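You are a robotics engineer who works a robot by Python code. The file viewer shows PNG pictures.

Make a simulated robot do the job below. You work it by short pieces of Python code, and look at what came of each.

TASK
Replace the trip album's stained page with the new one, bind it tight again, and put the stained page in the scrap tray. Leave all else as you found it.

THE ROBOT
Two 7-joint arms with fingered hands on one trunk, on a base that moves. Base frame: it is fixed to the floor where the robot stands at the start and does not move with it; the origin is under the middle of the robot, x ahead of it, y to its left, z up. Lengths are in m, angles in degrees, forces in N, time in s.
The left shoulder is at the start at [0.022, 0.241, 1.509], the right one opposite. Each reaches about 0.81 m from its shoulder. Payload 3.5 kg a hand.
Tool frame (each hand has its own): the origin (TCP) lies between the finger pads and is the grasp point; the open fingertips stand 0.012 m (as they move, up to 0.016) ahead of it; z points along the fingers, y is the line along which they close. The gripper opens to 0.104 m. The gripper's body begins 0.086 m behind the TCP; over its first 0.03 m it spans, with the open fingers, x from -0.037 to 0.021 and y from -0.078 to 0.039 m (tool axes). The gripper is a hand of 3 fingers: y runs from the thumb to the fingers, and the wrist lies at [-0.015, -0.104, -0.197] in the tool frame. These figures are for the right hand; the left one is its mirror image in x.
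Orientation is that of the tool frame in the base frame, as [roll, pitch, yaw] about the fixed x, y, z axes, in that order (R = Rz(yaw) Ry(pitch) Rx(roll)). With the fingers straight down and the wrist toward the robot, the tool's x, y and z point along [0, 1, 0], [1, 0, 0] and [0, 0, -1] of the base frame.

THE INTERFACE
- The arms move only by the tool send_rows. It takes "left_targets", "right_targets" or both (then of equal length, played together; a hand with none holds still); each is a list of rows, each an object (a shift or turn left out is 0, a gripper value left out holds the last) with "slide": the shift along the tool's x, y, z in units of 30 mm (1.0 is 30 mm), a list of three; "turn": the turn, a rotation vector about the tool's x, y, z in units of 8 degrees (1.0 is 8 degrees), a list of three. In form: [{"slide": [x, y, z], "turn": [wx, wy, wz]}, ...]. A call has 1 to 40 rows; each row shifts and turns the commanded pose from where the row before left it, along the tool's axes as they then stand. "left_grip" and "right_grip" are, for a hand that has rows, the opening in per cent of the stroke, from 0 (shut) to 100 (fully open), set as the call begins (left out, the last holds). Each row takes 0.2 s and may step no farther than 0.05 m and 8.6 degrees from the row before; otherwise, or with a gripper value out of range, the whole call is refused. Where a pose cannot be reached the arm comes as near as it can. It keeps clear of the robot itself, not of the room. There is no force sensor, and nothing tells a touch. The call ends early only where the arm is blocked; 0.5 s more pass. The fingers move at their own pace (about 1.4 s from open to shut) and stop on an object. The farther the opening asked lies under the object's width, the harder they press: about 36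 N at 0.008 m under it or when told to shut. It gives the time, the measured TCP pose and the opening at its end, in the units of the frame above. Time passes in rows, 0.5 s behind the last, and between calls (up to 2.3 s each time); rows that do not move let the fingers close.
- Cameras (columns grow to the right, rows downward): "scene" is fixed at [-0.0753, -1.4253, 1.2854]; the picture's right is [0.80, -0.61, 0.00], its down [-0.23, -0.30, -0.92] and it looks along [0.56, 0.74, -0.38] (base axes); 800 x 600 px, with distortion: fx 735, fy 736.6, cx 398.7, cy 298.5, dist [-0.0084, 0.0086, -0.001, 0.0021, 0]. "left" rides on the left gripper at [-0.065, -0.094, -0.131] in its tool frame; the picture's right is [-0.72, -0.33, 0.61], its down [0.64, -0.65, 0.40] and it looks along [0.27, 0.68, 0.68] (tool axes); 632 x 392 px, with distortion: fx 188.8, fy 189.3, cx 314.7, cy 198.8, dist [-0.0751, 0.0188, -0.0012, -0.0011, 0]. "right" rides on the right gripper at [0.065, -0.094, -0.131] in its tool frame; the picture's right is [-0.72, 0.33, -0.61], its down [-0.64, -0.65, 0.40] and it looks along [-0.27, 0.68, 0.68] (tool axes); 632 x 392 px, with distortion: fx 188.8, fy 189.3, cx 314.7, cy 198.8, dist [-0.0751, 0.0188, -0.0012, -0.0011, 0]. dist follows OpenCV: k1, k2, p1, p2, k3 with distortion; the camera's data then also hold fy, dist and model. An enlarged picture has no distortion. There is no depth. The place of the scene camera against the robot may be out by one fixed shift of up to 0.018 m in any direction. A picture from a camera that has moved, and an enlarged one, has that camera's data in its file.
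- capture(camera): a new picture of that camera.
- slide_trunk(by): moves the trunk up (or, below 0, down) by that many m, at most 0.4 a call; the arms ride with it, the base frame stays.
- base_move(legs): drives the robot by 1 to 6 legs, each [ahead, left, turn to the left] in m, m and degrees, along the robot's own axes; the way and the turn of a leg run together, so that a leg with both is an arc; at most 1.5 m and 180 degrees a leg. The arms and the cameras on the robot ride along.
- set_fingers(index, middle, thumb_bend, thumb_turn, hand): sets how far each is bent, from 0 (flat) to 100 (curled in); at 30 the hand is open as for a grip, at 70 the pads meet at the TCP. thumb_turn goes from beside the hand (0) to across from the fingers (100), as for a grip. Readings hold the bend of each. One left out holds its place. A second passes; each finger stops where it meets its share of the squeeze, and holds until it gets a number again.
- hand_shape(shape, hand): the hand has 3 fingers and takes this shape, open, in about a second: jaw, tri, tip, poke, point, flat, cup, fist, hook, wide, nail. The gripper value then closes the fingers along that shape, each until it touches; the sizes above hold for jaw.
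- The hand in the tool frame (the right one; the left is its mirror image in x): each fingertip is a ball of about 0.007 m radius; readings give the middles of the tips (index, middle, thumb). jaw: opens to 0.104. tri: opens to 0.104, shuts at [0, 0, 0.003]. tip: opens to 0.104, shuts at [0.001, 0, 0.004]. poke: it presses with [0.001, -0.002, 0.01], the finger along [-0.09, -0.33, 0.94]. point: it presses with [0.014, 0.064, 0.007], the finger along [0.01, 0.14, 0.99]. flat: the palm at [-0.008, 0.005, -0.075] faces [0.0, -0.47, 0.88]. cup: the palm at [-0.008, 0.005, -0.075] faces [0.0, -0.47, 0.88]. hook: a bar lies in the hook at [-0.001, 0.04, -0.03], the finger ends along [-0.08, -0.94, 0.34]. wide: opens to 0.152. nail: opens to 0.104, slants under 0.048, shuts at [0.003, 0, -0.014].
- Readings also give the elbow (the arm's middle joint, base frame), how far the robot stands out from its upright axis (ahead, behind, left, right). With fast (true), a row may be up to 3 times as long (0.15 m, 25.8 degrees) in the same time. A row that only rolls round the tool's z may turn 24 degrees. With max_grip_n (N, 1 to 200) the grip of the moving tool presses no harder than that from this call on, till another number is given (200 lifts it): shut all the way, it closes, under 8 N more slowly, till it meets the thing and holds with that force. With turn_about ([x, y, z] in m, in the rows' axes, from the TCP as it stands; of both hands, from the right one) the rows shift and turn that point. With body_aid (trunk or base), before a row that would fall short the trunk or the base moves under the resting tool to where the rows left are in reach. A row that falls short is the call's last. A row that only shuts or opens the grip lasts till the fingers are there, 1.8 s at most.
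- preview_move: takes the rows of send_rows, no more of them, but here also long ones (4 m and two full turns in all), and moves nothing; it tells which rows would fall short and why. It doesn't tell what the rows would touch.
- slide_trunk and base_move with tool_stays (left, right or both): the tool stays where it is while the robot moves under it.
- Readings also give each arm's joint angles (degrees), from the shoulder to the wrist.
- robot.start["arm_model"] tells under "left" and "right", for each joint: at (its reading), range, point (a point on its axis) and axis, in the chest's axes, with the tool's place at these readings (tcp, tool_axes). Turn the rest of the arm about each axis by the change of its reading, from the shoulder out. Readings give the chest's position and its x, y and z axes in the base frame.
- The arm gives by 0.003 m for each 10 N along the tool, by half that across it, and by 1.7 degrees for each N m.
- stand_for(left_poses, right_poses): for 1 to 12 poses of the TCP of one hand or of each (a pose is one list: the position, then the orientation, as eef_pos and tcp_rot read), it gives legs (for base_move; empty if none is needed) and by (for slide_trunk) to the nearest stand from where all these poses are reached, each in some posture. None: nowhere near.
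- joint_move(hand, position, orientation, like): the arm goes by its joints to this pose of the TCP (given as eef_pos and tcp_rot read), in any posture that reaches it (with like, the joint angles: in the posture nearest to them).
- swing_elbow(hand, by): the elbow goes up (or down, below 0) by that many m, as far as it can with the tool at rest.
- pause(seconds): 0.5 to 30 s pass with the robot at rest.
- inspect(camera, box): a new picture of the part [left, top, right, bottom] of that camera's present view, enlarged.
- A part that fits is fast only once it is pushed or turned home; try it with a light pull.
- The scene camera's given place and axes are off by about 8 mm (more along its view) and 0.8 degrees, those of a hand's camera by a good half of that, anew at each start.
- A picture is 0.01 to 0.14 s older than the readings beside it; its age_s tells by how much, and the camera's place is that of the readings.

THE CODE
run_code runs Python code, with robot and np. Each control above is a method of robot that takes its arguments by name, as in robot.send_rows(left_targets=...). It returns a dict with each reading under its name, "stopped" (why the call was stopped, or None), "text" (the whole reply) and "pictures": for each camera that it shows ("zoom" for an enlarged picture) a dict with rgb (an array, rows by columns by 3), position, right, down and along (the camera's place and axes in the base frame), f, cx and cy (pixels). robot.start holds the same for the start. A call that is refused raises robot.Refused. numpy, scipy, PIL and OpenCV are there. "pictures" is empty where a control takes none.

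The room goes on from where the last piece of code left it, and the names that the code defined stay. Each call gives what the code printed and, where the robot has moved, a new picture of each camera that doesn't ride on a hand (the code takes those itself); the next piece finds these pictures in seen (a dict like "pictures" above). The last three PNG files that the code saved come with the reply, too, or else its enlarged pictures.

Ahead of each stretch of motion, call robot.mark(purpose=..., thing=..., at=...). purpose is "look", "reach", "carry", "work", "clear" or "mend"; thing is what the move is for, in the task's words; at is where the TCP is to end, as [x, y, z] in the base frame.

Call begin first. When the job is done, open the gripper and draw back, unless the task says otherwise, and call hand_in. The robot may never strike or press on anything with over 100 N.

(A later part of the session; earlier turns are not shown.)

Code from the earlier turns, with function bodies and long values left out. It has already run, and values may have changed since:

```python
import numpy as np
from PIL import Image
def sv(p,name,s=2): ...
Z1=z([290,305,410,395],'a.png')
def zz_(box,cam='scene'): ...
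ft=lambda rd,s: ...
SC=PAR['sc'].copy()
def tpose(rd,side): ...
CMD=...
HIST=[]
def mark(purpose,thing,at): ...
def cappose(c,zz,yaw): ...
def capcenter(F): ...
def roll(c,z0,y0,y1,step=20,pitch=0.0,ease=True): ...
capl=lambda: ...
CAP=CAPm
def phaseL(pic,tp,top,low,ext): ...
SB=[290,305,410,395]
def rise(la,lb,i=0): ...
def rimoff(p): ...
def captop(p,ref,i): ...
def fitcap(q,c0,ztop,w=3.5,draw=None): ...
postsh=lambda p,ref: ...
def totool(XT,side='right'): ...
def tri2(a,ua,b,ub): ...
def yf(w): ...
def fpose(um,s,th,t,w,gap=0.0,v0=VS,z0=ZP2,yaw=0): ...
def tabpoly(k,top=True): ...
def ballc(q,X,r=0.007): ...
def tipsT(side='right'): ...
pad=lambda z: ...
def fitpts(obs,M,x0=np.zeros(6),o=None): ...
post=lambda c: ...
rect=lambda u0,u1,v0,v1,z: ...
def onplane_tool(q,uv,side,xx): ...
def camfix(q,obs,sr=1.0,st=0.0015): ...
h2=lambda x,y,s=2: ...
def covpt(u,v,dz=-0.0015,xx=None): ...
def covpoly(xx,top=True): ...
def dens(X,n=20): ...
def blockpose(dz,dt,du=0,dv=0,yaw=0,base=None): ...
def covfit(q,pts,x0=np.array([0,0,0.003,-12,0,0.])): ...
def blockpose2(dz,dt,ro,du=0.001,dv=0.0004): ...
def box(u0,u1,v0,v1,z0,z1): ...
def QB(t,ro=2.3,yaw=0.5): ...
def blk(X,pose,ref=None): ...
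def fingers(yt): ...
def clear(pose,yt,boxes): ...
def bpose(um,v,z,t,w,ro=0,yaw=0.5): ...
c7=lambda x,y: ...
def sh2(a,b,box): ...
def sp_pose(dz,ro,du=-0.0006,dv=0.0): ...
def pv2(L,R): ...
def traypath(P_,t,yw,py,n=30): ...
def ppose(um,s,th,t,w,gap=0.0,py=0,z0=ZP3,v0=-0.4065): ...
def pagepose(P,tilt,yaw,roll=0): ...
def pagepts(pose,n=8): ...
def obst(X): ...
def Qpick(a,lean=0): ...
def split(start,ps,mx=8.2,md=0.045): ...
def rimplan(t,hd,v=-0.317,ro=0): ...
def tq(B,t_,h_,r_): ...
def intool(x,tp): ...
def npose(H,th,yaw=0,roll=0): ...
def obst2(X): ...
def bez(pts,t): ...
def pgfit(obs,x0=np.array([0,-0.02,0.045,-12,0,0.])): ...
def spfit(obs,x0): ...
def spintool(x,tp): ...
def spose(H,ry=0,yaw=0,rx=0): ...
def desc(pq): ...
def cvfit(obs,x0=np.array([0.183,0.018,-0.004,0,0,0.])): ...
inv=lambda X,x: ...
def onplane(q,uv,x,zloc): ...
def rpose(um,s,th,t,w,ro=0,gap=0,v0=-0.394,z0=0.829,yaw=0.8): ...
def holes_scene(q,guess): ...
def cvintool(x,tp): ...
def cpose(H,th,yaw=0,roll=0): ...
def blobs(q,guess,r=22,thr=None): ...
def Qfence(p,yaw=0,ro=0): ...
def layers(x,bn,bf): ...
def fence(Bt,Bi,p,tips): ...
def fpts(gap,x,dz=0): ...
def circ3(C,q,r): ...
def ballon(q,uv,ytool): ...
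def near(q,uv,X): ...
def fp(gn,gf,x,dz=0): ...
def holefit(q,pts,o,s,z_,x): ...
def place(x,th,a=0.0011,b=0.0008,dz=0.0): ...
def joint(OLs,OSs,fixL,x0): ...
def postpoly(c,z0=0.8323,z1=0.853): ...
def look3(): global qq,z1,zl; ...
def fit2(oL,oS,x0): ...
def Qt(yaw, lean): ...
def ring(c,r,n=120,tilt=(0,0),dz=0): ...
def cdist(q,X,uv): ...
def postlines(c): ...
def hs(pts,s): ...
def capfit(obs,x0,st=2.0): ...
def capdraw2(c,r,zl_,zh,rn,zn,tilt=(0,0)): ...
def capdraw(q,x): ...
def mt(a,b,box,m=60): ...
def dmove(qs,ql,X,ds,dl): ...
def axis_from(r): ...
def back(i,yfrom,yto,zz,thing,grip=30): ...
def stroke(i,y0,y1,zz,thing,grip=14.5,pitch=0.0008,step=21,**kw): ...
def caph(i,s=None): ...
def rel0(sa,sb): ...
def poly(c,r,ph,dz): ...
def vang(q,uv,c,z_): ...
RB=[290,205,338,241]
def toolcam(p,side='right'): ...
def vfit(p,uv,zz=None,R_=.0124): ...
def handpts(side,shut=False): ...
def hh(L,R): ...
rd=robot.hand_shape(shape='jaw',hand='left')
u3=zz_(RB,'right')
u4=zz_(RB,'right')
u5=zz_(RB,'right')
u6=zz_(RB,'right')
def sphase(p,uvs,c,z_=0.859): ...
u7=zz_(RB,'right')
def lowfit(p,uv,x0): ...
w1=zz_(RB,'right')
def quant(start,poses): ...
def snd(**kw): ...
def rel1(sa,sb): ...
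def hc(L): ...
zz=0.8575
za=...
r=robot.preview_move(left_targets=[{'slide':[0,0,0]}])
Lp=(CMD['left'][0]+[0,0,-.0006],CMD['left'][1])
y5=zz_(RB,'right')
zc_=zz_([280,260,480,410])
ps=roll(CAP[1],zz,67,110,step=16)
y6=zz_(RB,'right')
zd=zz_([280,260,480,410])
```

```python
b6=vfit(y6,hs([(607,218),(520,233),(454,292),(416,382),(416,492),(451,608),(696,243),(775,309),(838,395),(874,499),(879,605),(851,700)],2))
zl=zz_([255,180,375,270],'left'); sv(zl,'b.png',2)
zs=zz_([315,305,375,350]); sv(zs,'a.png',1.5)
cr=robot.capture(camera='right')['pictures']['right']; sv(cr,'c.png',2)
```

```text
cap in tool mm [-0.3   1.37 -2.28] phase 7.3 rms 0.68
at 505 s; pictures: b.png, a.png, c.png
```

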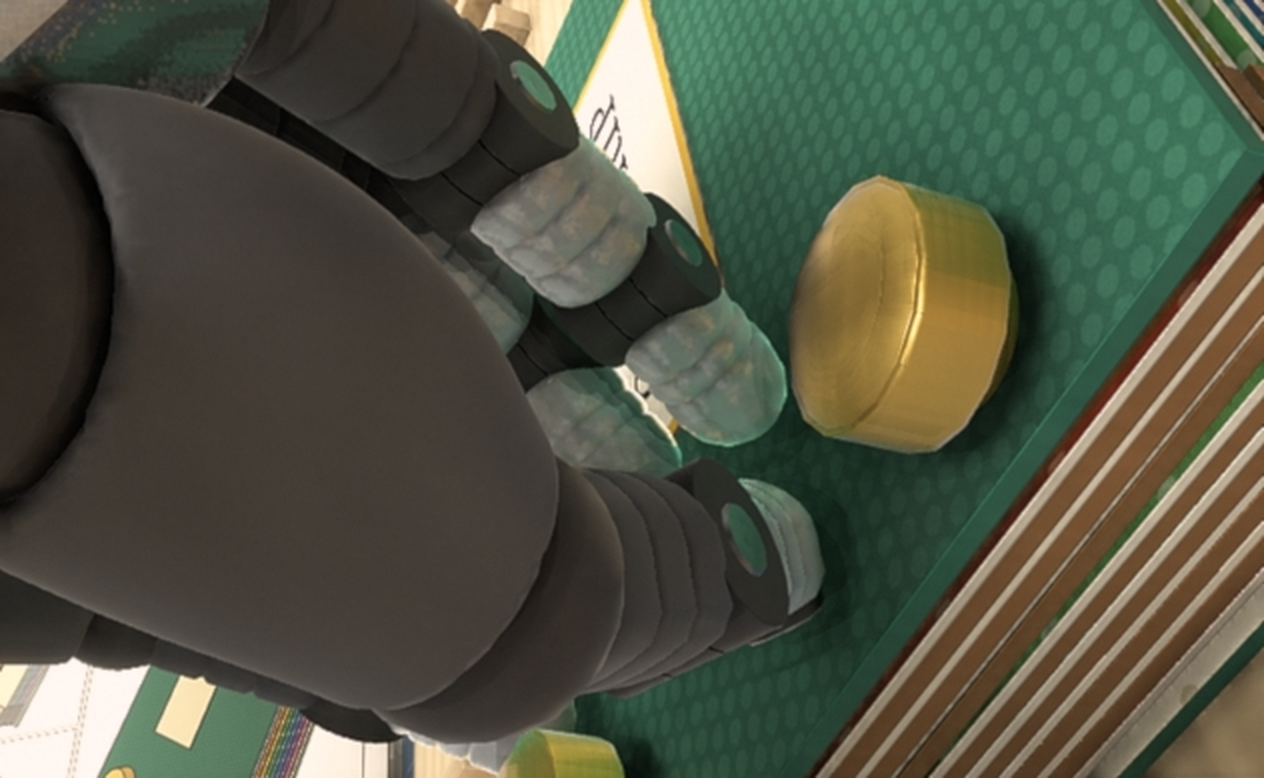

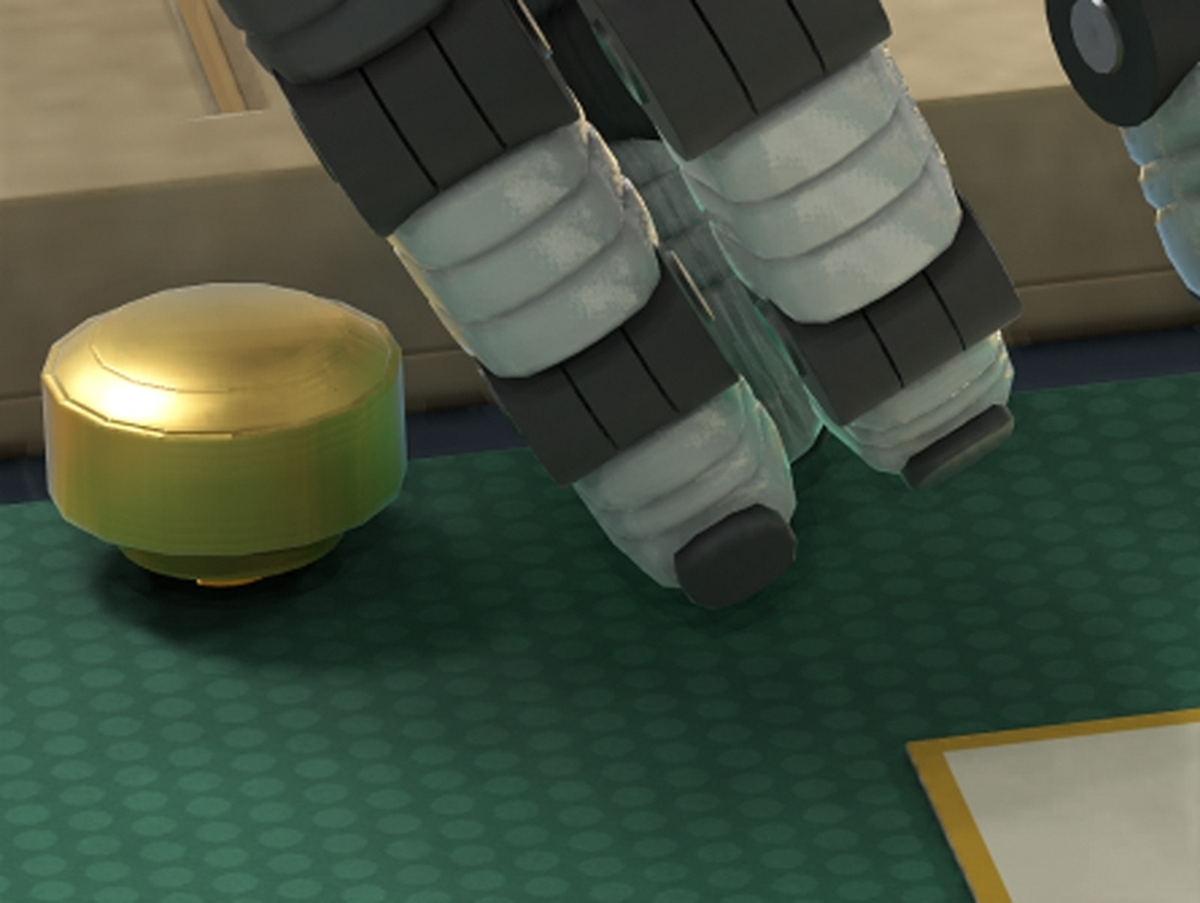

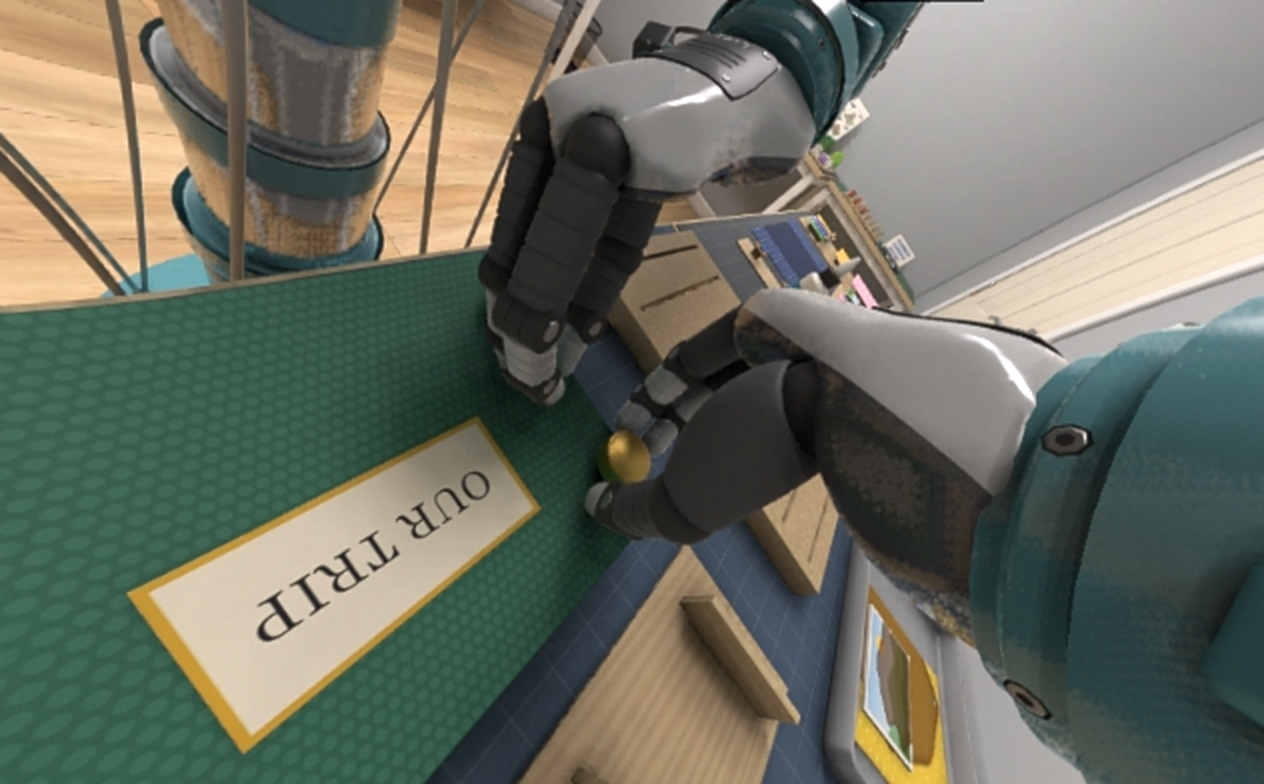

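```python
P0,Q0=CMD['right']; OFF=np.array([-0.0003,0.0008,0.]); CAP[1]=(P0+Q0@OFF)[:2]
mark('work','far screw cap',cappose(CAP[1],zz,92)[0])
snd(R=[CMD['right']]*3+roll(CAP[1],zz,110,92,step=7),rg=9)
print(ft(rd,'right').ravel(),capcenter(ft(rd,'right')),tpose(rd,'left')[0])
y7=zz_(RB,'right'); sv(y7,'b.png',2)
```

```text
right t 507.7 at [ 0.7116 -0.4168  0.8584] err mm [-0.3  1.5  0.8] deg [ 0.3  0.  -0.3] w 0.0143 q [43.4, 53.7, -79.4, 105.9, 70.5, -35.1, -28.2]
[ 0.0063  0.0152  0.0037 -0.011   0.013   0.0029 -0.0007 -0.0167  0.0029] [-0.0006  0.0007  0.0091] [ 0.6536 -0.4257  0.8572]
at 508 s; pictures: scene, b.png
```

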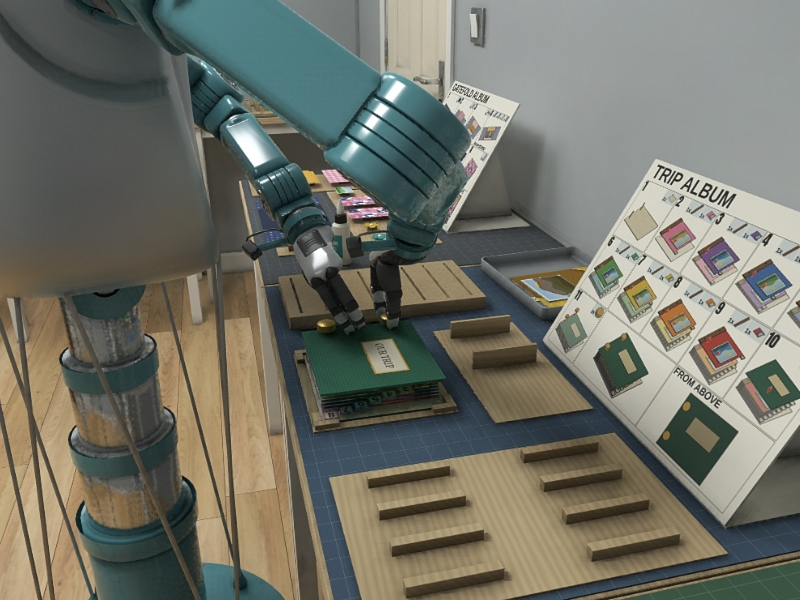

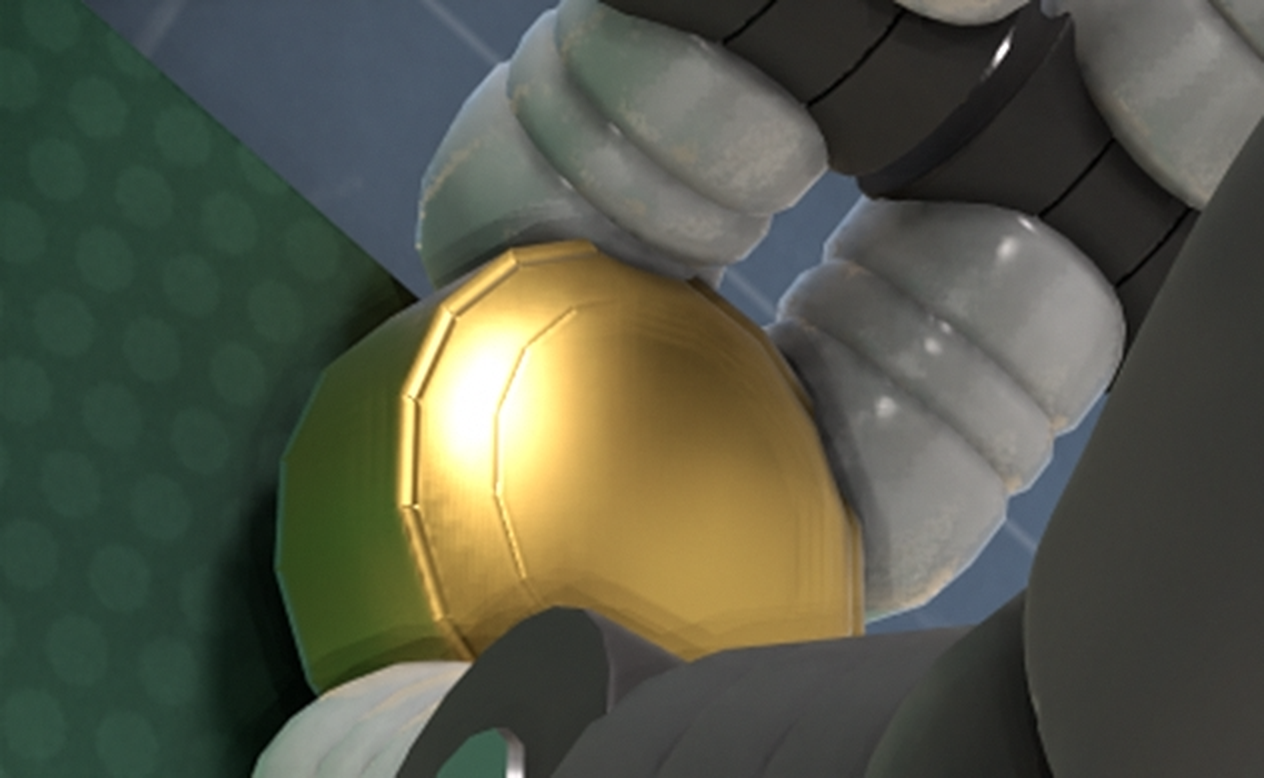

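```python
b7=vfit(y7,hs([(590,240),(510,248),(443,305),(401,395),(398,506),(434,622),(700,276),(863,528)],2),zz=-.0025)
snd(R=roll(CAP[1],zz,92,74,step=7))
print(ft(rd,'right').ravel(),capcenter(ft(rd,'right')),tpose(rd,'left')[0])
y8=zz_(RB,'right'); sv(y8,'b.png',2)
```

```text
cap in tool mm [-0.07 -0.11 -2.39] phase 9.3 rms 2.25
right t 509.1 at [ 0.7115 -0.417   0.8582] err mm [-0.2  1.   0.6] deg [ 0.2 -0.  -0.4] w 0.0139 q [34.6, 54.4, -72.9, 111.8, 43.4, -36.2, 6.1]
[ 0.0063  0.015   0.0041 -0.011   0.013   0.0029  0.0002 -0.0154  0.0024] [-0.0009  0.0013  0.0085] [ 0.6534 -0.4258  0.8572]
at 509 s; pictures: scene, b.png
```

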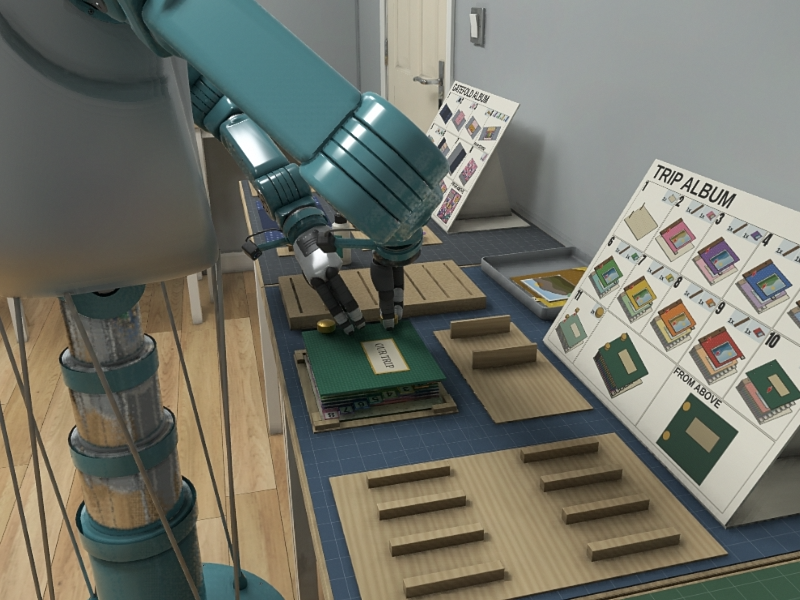

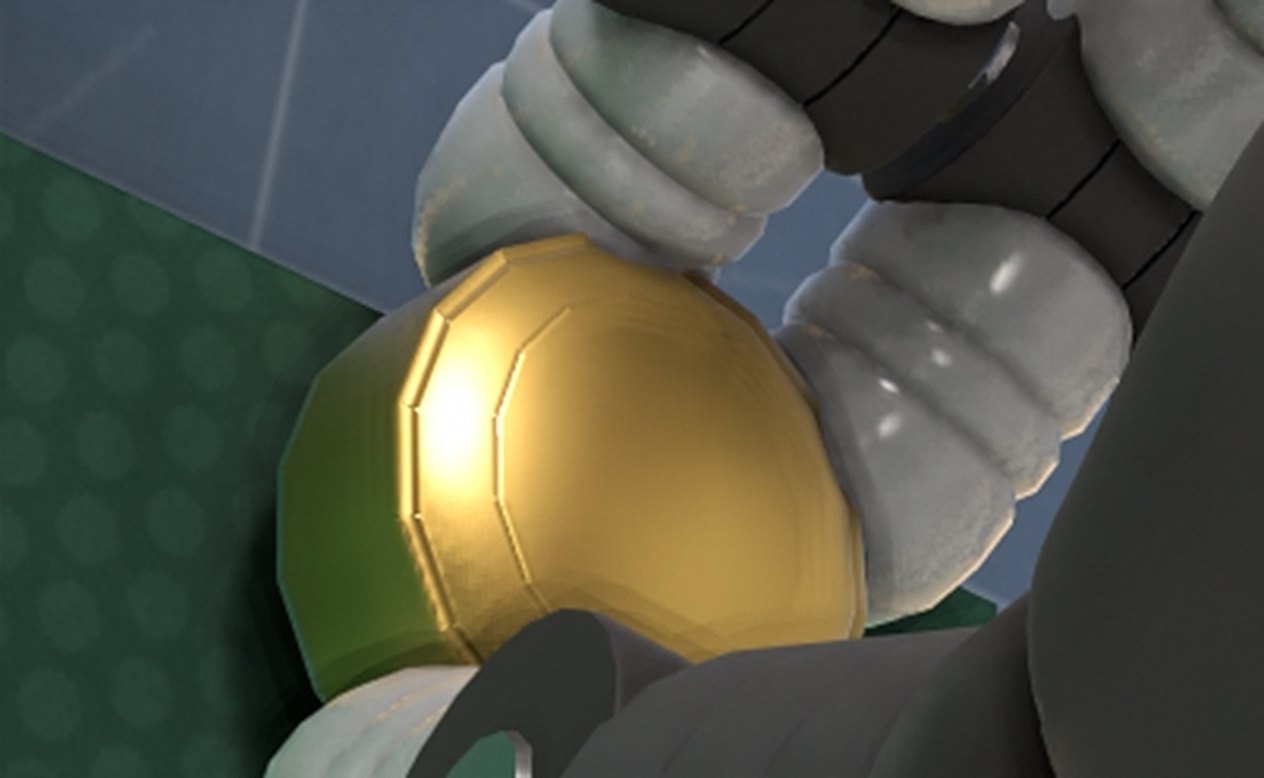

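```python
b8=vfit(y8,hs([(583,233),(498,249),(434,311),(398,404),(399,518),(440,632),(864,535)],2),zz=-.0025)
ps=roll(CAP[1],zz,74,112,step=16)
mark('reach','far screw cap',ps[-1][0]); snd(R=[CMD['right']]*2+ps,rg=27)
y9=zz_(RB,'right')
mark('work','far screw cap',cappose(CAP[1],zz,92)[0])
snd(R=[CMD['right']]*3+roll(CAP[1],zz,112,94,step=7),rg=9)
print(ft(rd,'right').ravel(),capcenter(ft(rd,'right')),tpose(rd,'left')[0])
y10=zz_(RB,'right'); sv(y9,'a.png',2); sv(y10,'b.png',2)
```

```text
cap in tool mm [ 0.22 -0.56 -2.84] phase 7.4 rms 2.42
right t 511.5 at [ 0.7123 -0.4171  0.8582] err mm [0.  1.3 0.6] deg [ 0.2  0.2 -0.2] w 0.029 q [50.6, 50.0, -84.2, 97.7, 93.2, -43.3, -61.3]
right t 513.9 at [ 0.7107 -0.4172  0.8569] err mm [-1.2  0.9 -0.7] deg [ 0.1  0.3 -0.3] w 0.0141 q [47.3, 53.5, -84.2, 104.7, 74.5, -33.7, -31.5]
[ 0.0069  0.0146  0.0042 -0.0114  0.014   0.0032 -0.0013 -0.016   0.0028] [-0.0018  0.0012  0.009 ] [ 0.6533 -0.4255  0.8572]
at 514 s; pictures: scene, a.png, b.png
```

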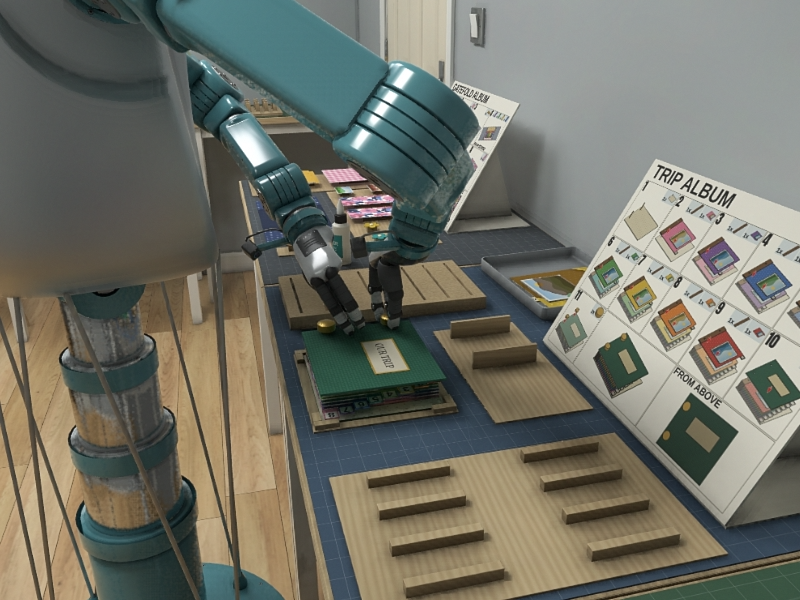

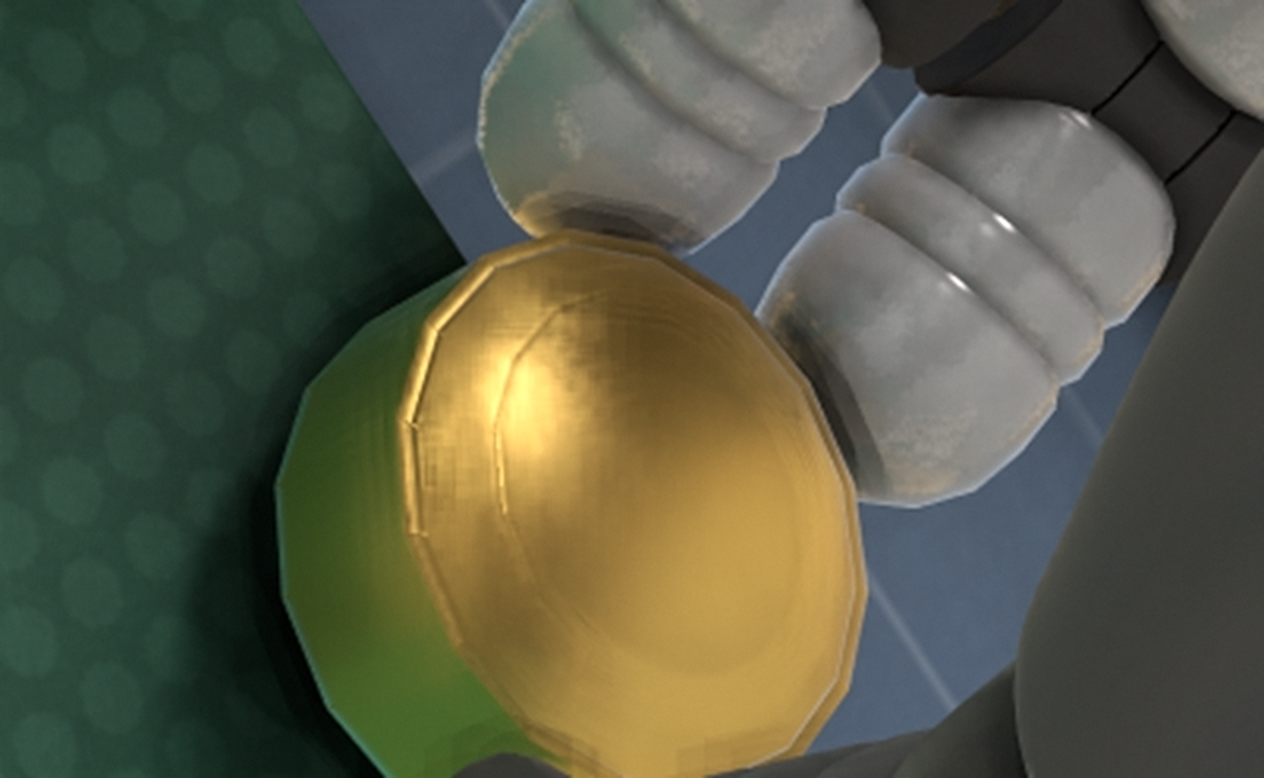

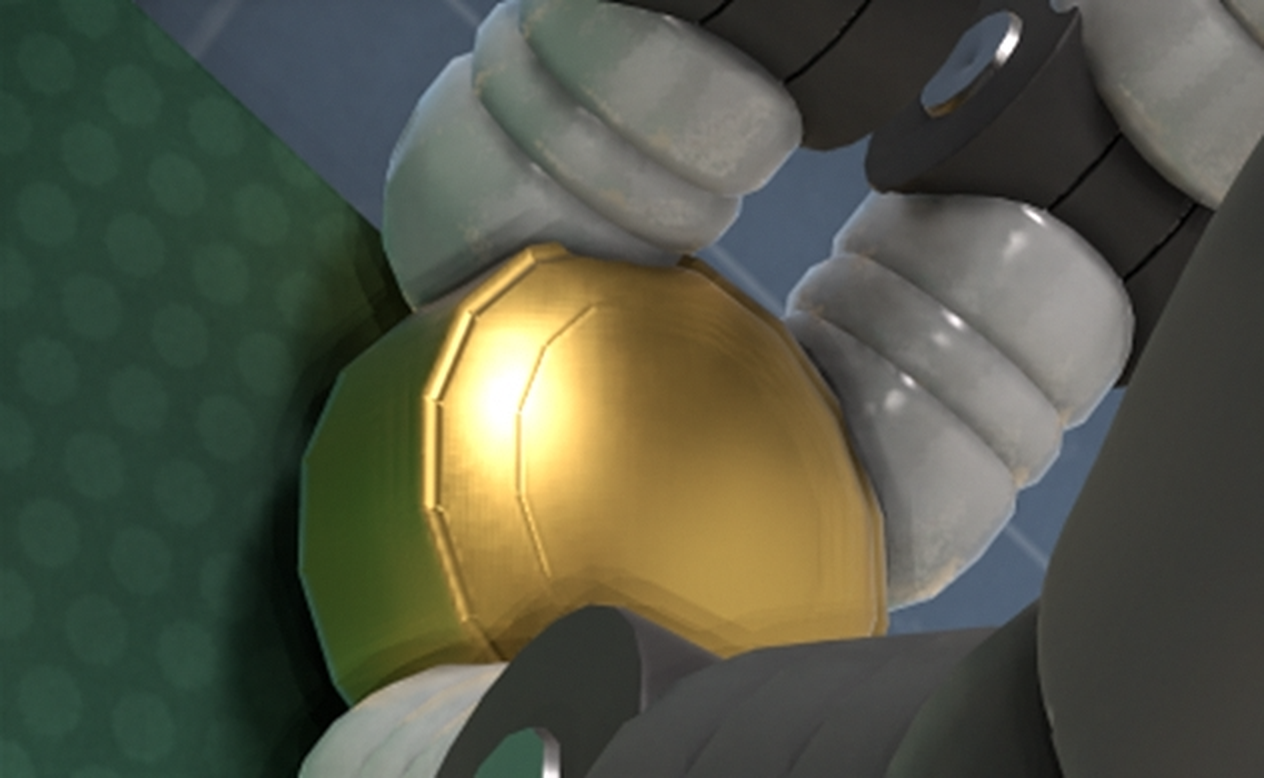

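```python
b9=vfit(y9,hs([(564,228),(483,254),(425,322),(399,421),(408,535),(456,645),(654,245),(741,298),(809,378),(854,478),(868,592),(849,692)],2))
b10=vfit(y10,hs([(528,245),(461,309),(423,398),(423,510),(460,622),(690,255),(780,320),(885,515)],2),zz=-.0025)
vfit(y10,hs([(338,373),(301,459),(298,571)],2),zz=.0062)
for nm,b_,k in (('y8',b8,-3),('y9',b9,-2),('y10',b10,-1)):
    Q_=tpose(HIST[k][1],'right')[1]; yw=np.degrees(np.arctan2(Q_[1,1],Q_[0,1])); print(nm,round(yw,1),'table phase %.1f'%(((yw+90-b_[3])+11.25)%22.5-11.25))
```

```text
cap in tool mm [-0.05  0.72 -1.92] phase 1.2 rms 1.10
cap in tool mm [-0.78  0.9  -2.42] phase 6.9 rms 1.56
cap in tool mm [-0.62  0.65  6.24] phase 7.3 rms 0.61
y8 73.6 table phase -1.3
y9 111.8 table phase -1.9
y10 93.7 table phase -3.2
at 514 s; pictures: none, as the robot has not moved
```

```python
snd(R=roll(CAP[1],zz,94,84,step=7))
print(ft(rd,'right').ravel(),capcenter(ft(rd,'right')),tpose(rd,'left')[0])
y11=zz_(RB,'right'); sv(y11,'b.png',2)
```

```text
right t 514.9 at [ 0.709  -0.4184  0.8571] err mm [-2.9 -0.2 -0.5] deg [ 0.   0.2 -0.2] w 0.0147 q [42.7, 54.7, -80.9, 108.5, 58.8, -32.7, -11.5]
[ 0.0072  0.0128  0.0037 -0.0108  0.0149  0.003  -0.0021 -0.0149  0.0014] [-0.0032  0.0016  0.0083] [ 0.6536 -0.4257  0.8567]
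at 515 s; pictures: scene, b.png
```

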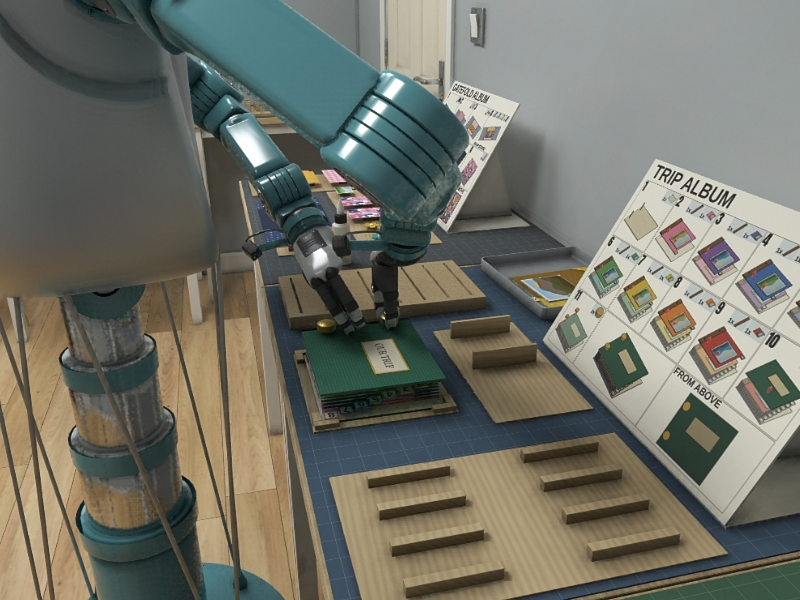

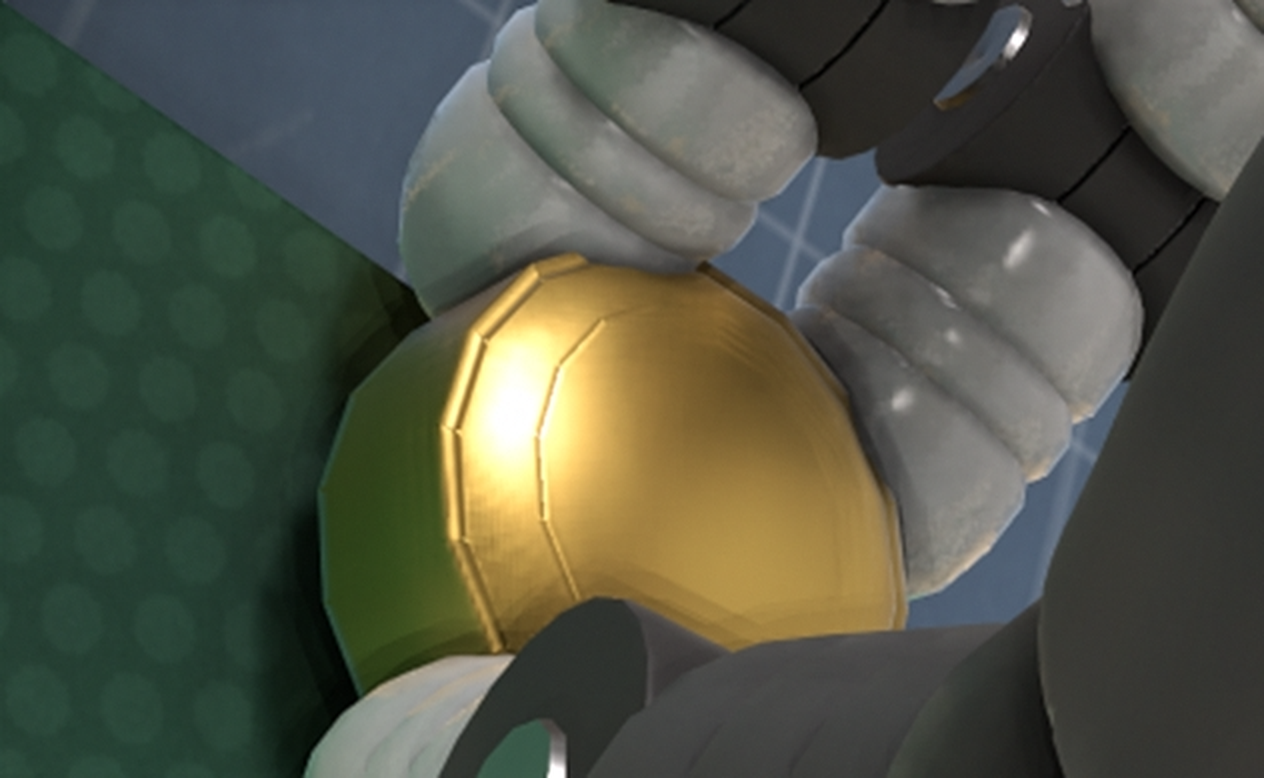

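```python
b11=vfit(y11,hs([(534,264),(471,334),(441,428),(449,542),(488,651),(704,261),(785,314),(894,495),(908,601)],2),zz=-.0025)
vfit(y11,hs([(352,397),(318,491),(324,602)],2),zz=.0062)
Q_=tpose(rd,'right')[1]; yw=np.degrees(np.arctan2(Q_[1,1],Q_[0,1])); print(round(yw,1),'table phase %.1f'%(((yw+90-b11[3])+11.25)%22.5-11.25))
ims=[y6,y7,y8,y9,y10,y11]
Image.fromarray(np.concatenate([np.concatenate([q_['rgb'][:,100:600] for q_ in ims[k:k+3]],1) for k in (0,3)],0)).save('a.png')
ims=[u3,u4,u5,u6,u7,w1]
Image.fromarray(np.concatenate([np.concatenate([q_['rgb'][:,100:600] for q_ in ims[k:k+3]],1) for k in (0,3)],0)).save('b.png')
```

```text
cap in tool mm [-1.86  1.38 -2.28] phase 2.5 rms 1.49
cap in tool mm [-1.73  0.86  6.22] phase 3.5 rms 0.35
83.8 table phase -8.7
at 515 s; pictures: a.png, b.png
```

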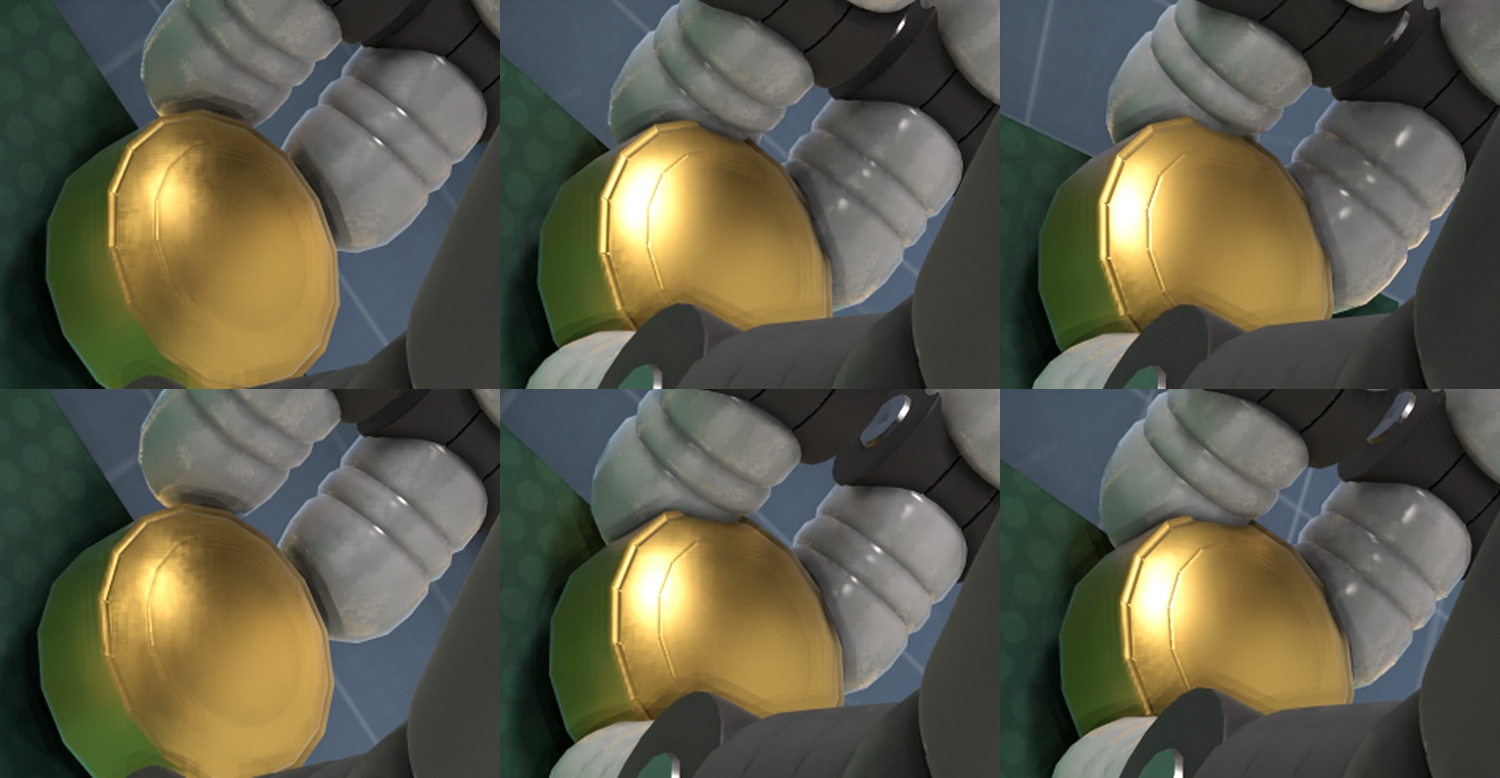

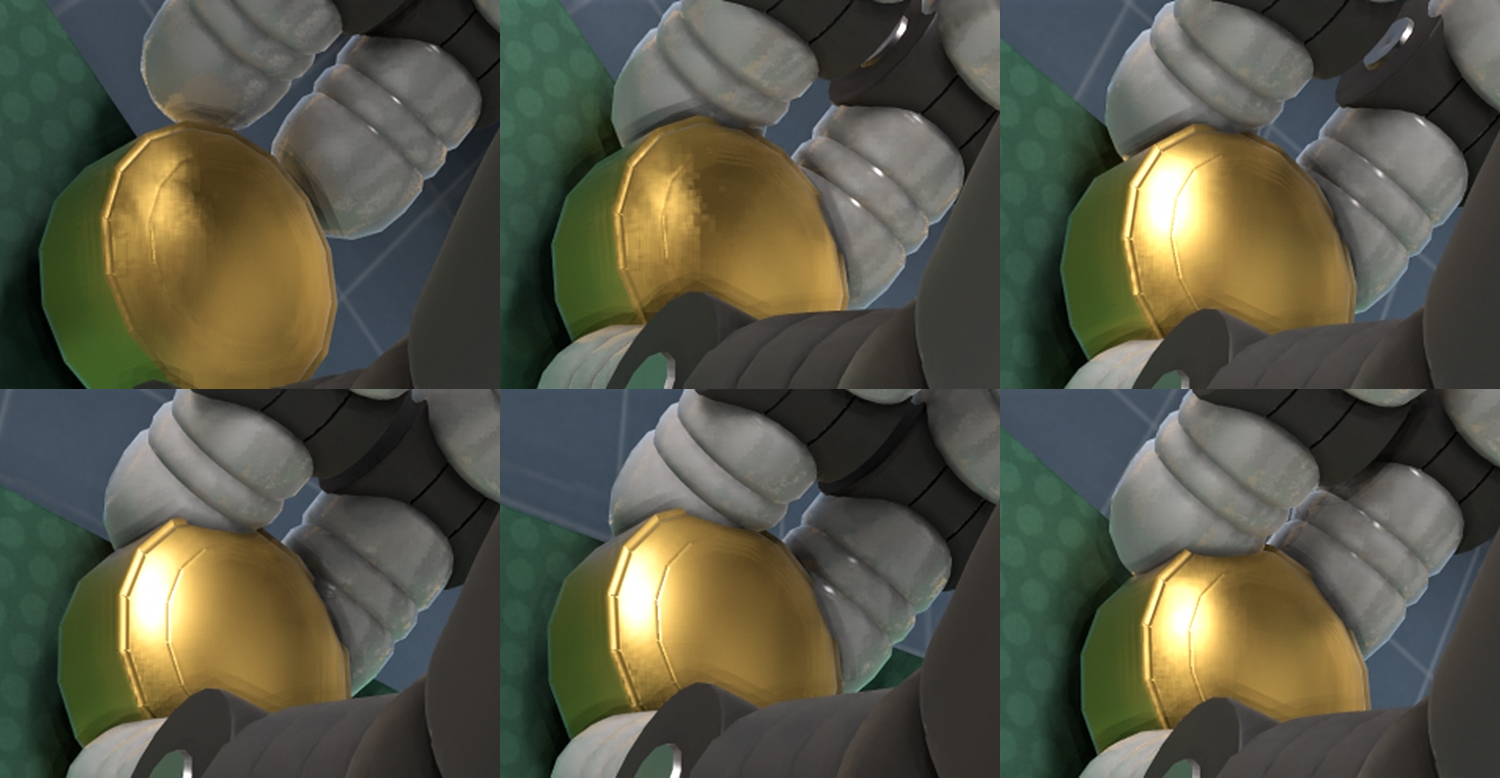

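```python
ps=[]
for y_,o_ in ((80,.0001),(75,.0006)):
    OFF=np.array([o_,0.0008,0.]); ps.append(cappose(CAP[1],zz,y_))
snd(R=ps)
print(ft(rd,'right').ravel(),capcenter(ft(rd,'right')),tpose(rd,'left')[0])
y12=zz_(RB,'right'); sv(y12,'b.png',2)
```

```text
right t 515.7 at [ 0.709  -0.4182  0.8577] err mm [-3.8  0.1  0.1] deg [ 0.4  0.2 -0.1] w 0.0148 q [36.8, 54.8, -75.6, 111.4, 45.2, -34.7, 4.8]
[ 0.0057  0.0142  0.004  -0.0126  0.0158  0.0029 -0.0004 -0.0147  0.0016] [-0.0046  0.002   0.0089] [ 0.6534 -0.4255  0.8571]
at 516 s; pictures: scene, b.png
```

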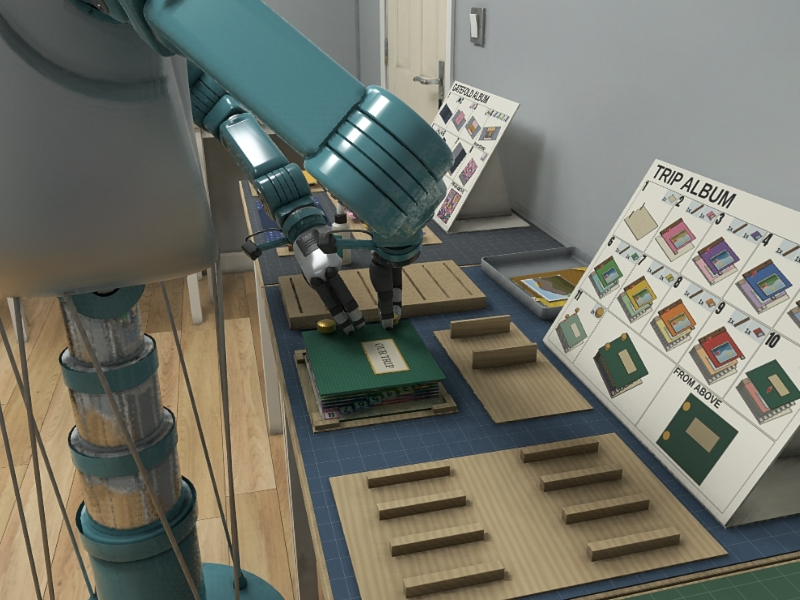

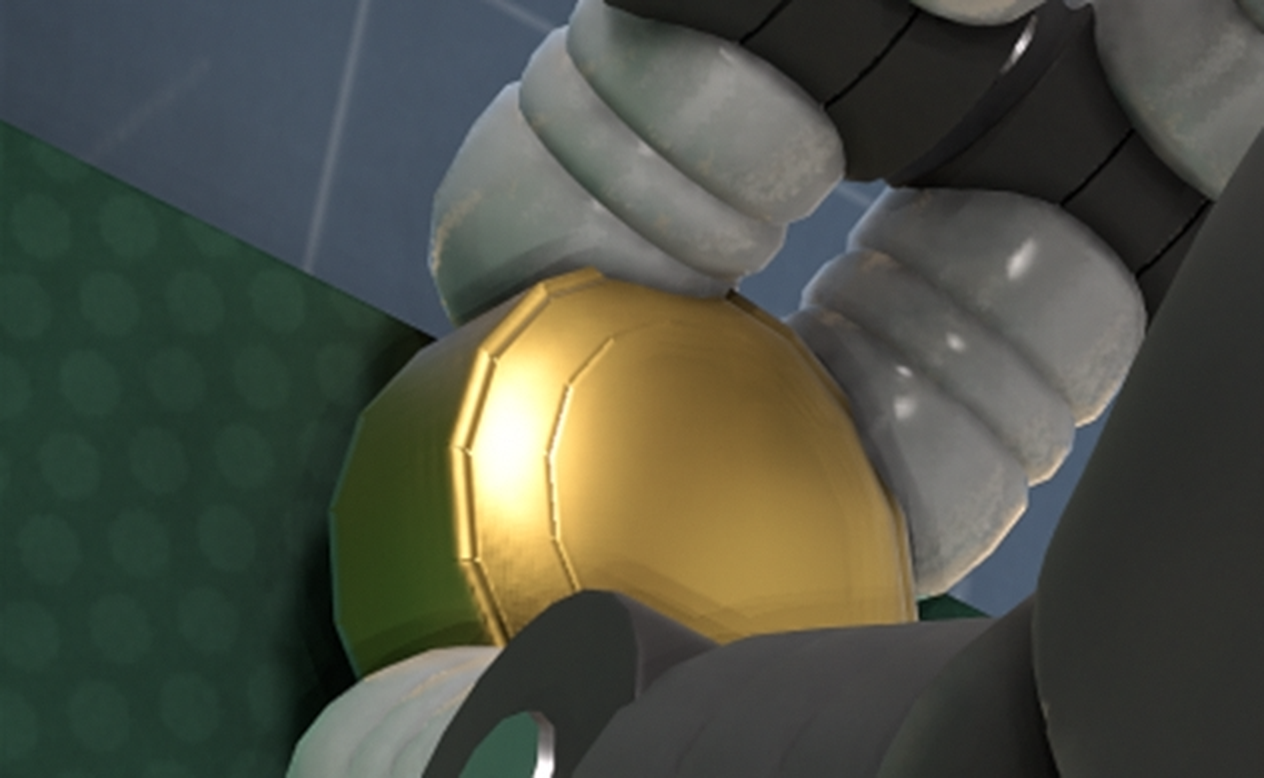

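```python
b12=vfit(y12,hs([(544,281),(481,349),(450,446),(457,560),(735,289),(806,345),(905,520)],2),zz=-.0025)
t8=zz_(SB)
im=np.concatenate([np.concatenate([q_['rgb'][80:210,170:310],q_['rgb'][35:165,590:730]],1) for q_ in (Z1,t8)],0)
Image.fromarray(im).resize((1260,1170),Image.LANCZOS).save('a.png')
sc=[]
for k_,v_ in list(globals().items()):
    vs=v_ if isinstance(v_,(list,tuple)) else [v_]
    for j,e_ in enumerate(vs):
        if isinstance(e_,dict) and 'rgb' in e_ and 'position' in e_ and np.linalg.norm(np.array(e_['position'])-SC[:3])<.05:
            sc.append((k_,j,round(float(e_['f'])),round(float(e_['cx'])),round(float(e_['cy']))))
print(sc)
import glob,os; print(os.getcwd(),len(glob.glob('*.png')),sorted(glob.glob('*.png'))[:20])
```

```text
cap in tool mm [-2.57  0.35 -2.82] phase 4.2 rms 3.14
[('p', 0, 735, 399, 298), ('S', 0, 735, 399, 298), ('Z1', 0, 4890, 724, -42), ('Z2', 0, 4890, 658, -407), ('Z3', 0, 4896, 192, -275), ('Z4', 0, 3269, -95, -6), ('Z5', 0, 2447, 263, -403), ('Z6', 0, 2452, -338, -371), ('q', 0, 5901, 270, -573), ('Z7', 0, 4893, 858, 324), ('Z8', 0, 4903, 125, 390), ('Z9', 0, 4205, -379, 378), ('Za', 0, 2597, 1430, 666), ('Zb', 0, 5536, 466, 853), ('Zc', 0, 1259, 693, 83), ('tiles', 0, 2937, 555, 514), ('tiles', 1, 2935, 555, -45), ('tiles', 2, 2930, 556, -602), ('tiles', 3, 2944, -165, 514), ('tiles', 4, 2943, -165, -45), ('tiles', 5, 2939, -164, -605), ('tiles', 6, 2945, -806, 514), ('tiles', 7, 2944, -806, -46), ('tiles', 8, 2945, -806, -606), ('tiles', 9, 2938, 276, 1192), ('tiles', 10, 2928, 994, 792), ('tiles', 11, 2928, 994, 274), ('tiles', 12, 2926, 795, -402), ('Sx', 0, 2935, 555, -45), ('Zl', 0, 5879, 470, -187), ('f4', 0, 9186, 509, 132), ('zc', 0, 9186, 984, 295), ('f1', 0, 9186, 509, 132), ('f3', 0, 9186, 509, 132), ('f2',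 0, 9186, 509, 132), ('zb', 0, 2937, 475, 155), ('fb', 0, 5536, 466, 853), ('f8', 0, 4903, 125, 390), ('f7', 0, 9186, 509, 132), ('s0', 0, 735, 399, 298), ('s1', 0, 9163, 1282, 33), ('pn', 0, 4412, 714, -68), ('pm', 0, 4412, 714, -68), ('s2', 0, 9163, 1282, 33), ('s_', 0, 4890, 724, -42), ('s3', 0, 9163, 1282, 33), ('SP', 0, 4890, 724, -42), ('sF', 0, 4890, 724, -42), ('s4', 0, 4890, 724, -42), ('SA', 0, 2936, 475, -5), ('SPo', 0, 4890, 724, -42), ('zs', 0, 9793, 1116, -85), ('C', 0, 5531, 918, -237), ('qs', 0, 9186, 509, 132), ('sp', 0, 4890, 724, -42), ('qs_', 0, 4906, -209, -9), ('qS', 0, 4432, -120, -9), ('qA', 0, 3455, 512, -70), ('H3', 0, 5339, 754, 90), ('H3p', 0, 9793, 916, -85), ('H3a', 0, 9793, 916, -85), ('t3', 0, 4890, 724, -42), ('qq', 0, 4415, 654, 52), ('qq0', 0, 3164, 438, 552), ('sq', 0, 4415, 654, 52), ('refS', 0, 4893, 658, -9), ('sR', 0, 4893, 658, -9), ('qb', 0, 4423, -98, 51), ('qb2', 0, 4423, -98, 171), ('qb3', 0, 4423, -98, 171), ('qb4', 0, 4425, -38, 171), ('qb5', 0, 4425, -38, 171), ('qb6', 0, 4425, -38, 262), ('qq2', 0, 4415, 654, 52), ('qq3', 0, 4415, 654, 52), ('qq4', 0, 4415, 654, 52), ('zA', 0, 2937, 435, 35), ('zs2', 0, 4890, 724, -42), ('zs3', 0, 5869, 790, -549), ('sN', 0, 9163, 1282, 33), ('sF_', 0, 9186, 509, 132), ('qZ', 0, 4890, 724, -42), ('qs2', 0, 9186, 509, 132), ('s5', 0, 4890, 724, -42), ('s6', 0, 4890, 724, -42), ('SS', 0, 4890, 724, -42), ('SS', 1, 4890, 724, -42), ('SS', 2, 4890, 724, -42), ('SS', 3, 4890, 724, -42), ('SS', 4, 4890, 724, -42), ('t1', 0, 4890, 724, -42), ('za', 0, 2937, 475, 155), ('t2', 0, 4890, 724, -42), ('s7', 0, 9163, 1282, 33), ('t4', 0, 4890, 724, -42), ('t5', 0, 4890, 724, -42), ('sN_', 0, 9163, 1282, 33), ('f5', 0, 9186, 509, 132), ('f6', 0, 9186, 509, 132), ('FS', 0, 9186, 509, 132), ('FS', 1, 9186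, 509, 132), ('FS', 2, 9186, 509, 132), ('t6', 0, 4890, 724, -42), ('t7', 0, 4890, 724, -42), ('zc_', 0, 2937, 475, 155), ('zd', 0, 2937, 475, 155), ('t8', 0, 4890, 724, -42)]
/workdir/runs/start0 3 ['a.png', 'b.png', 'c.png']
at 516 s; pictures: a.png
```

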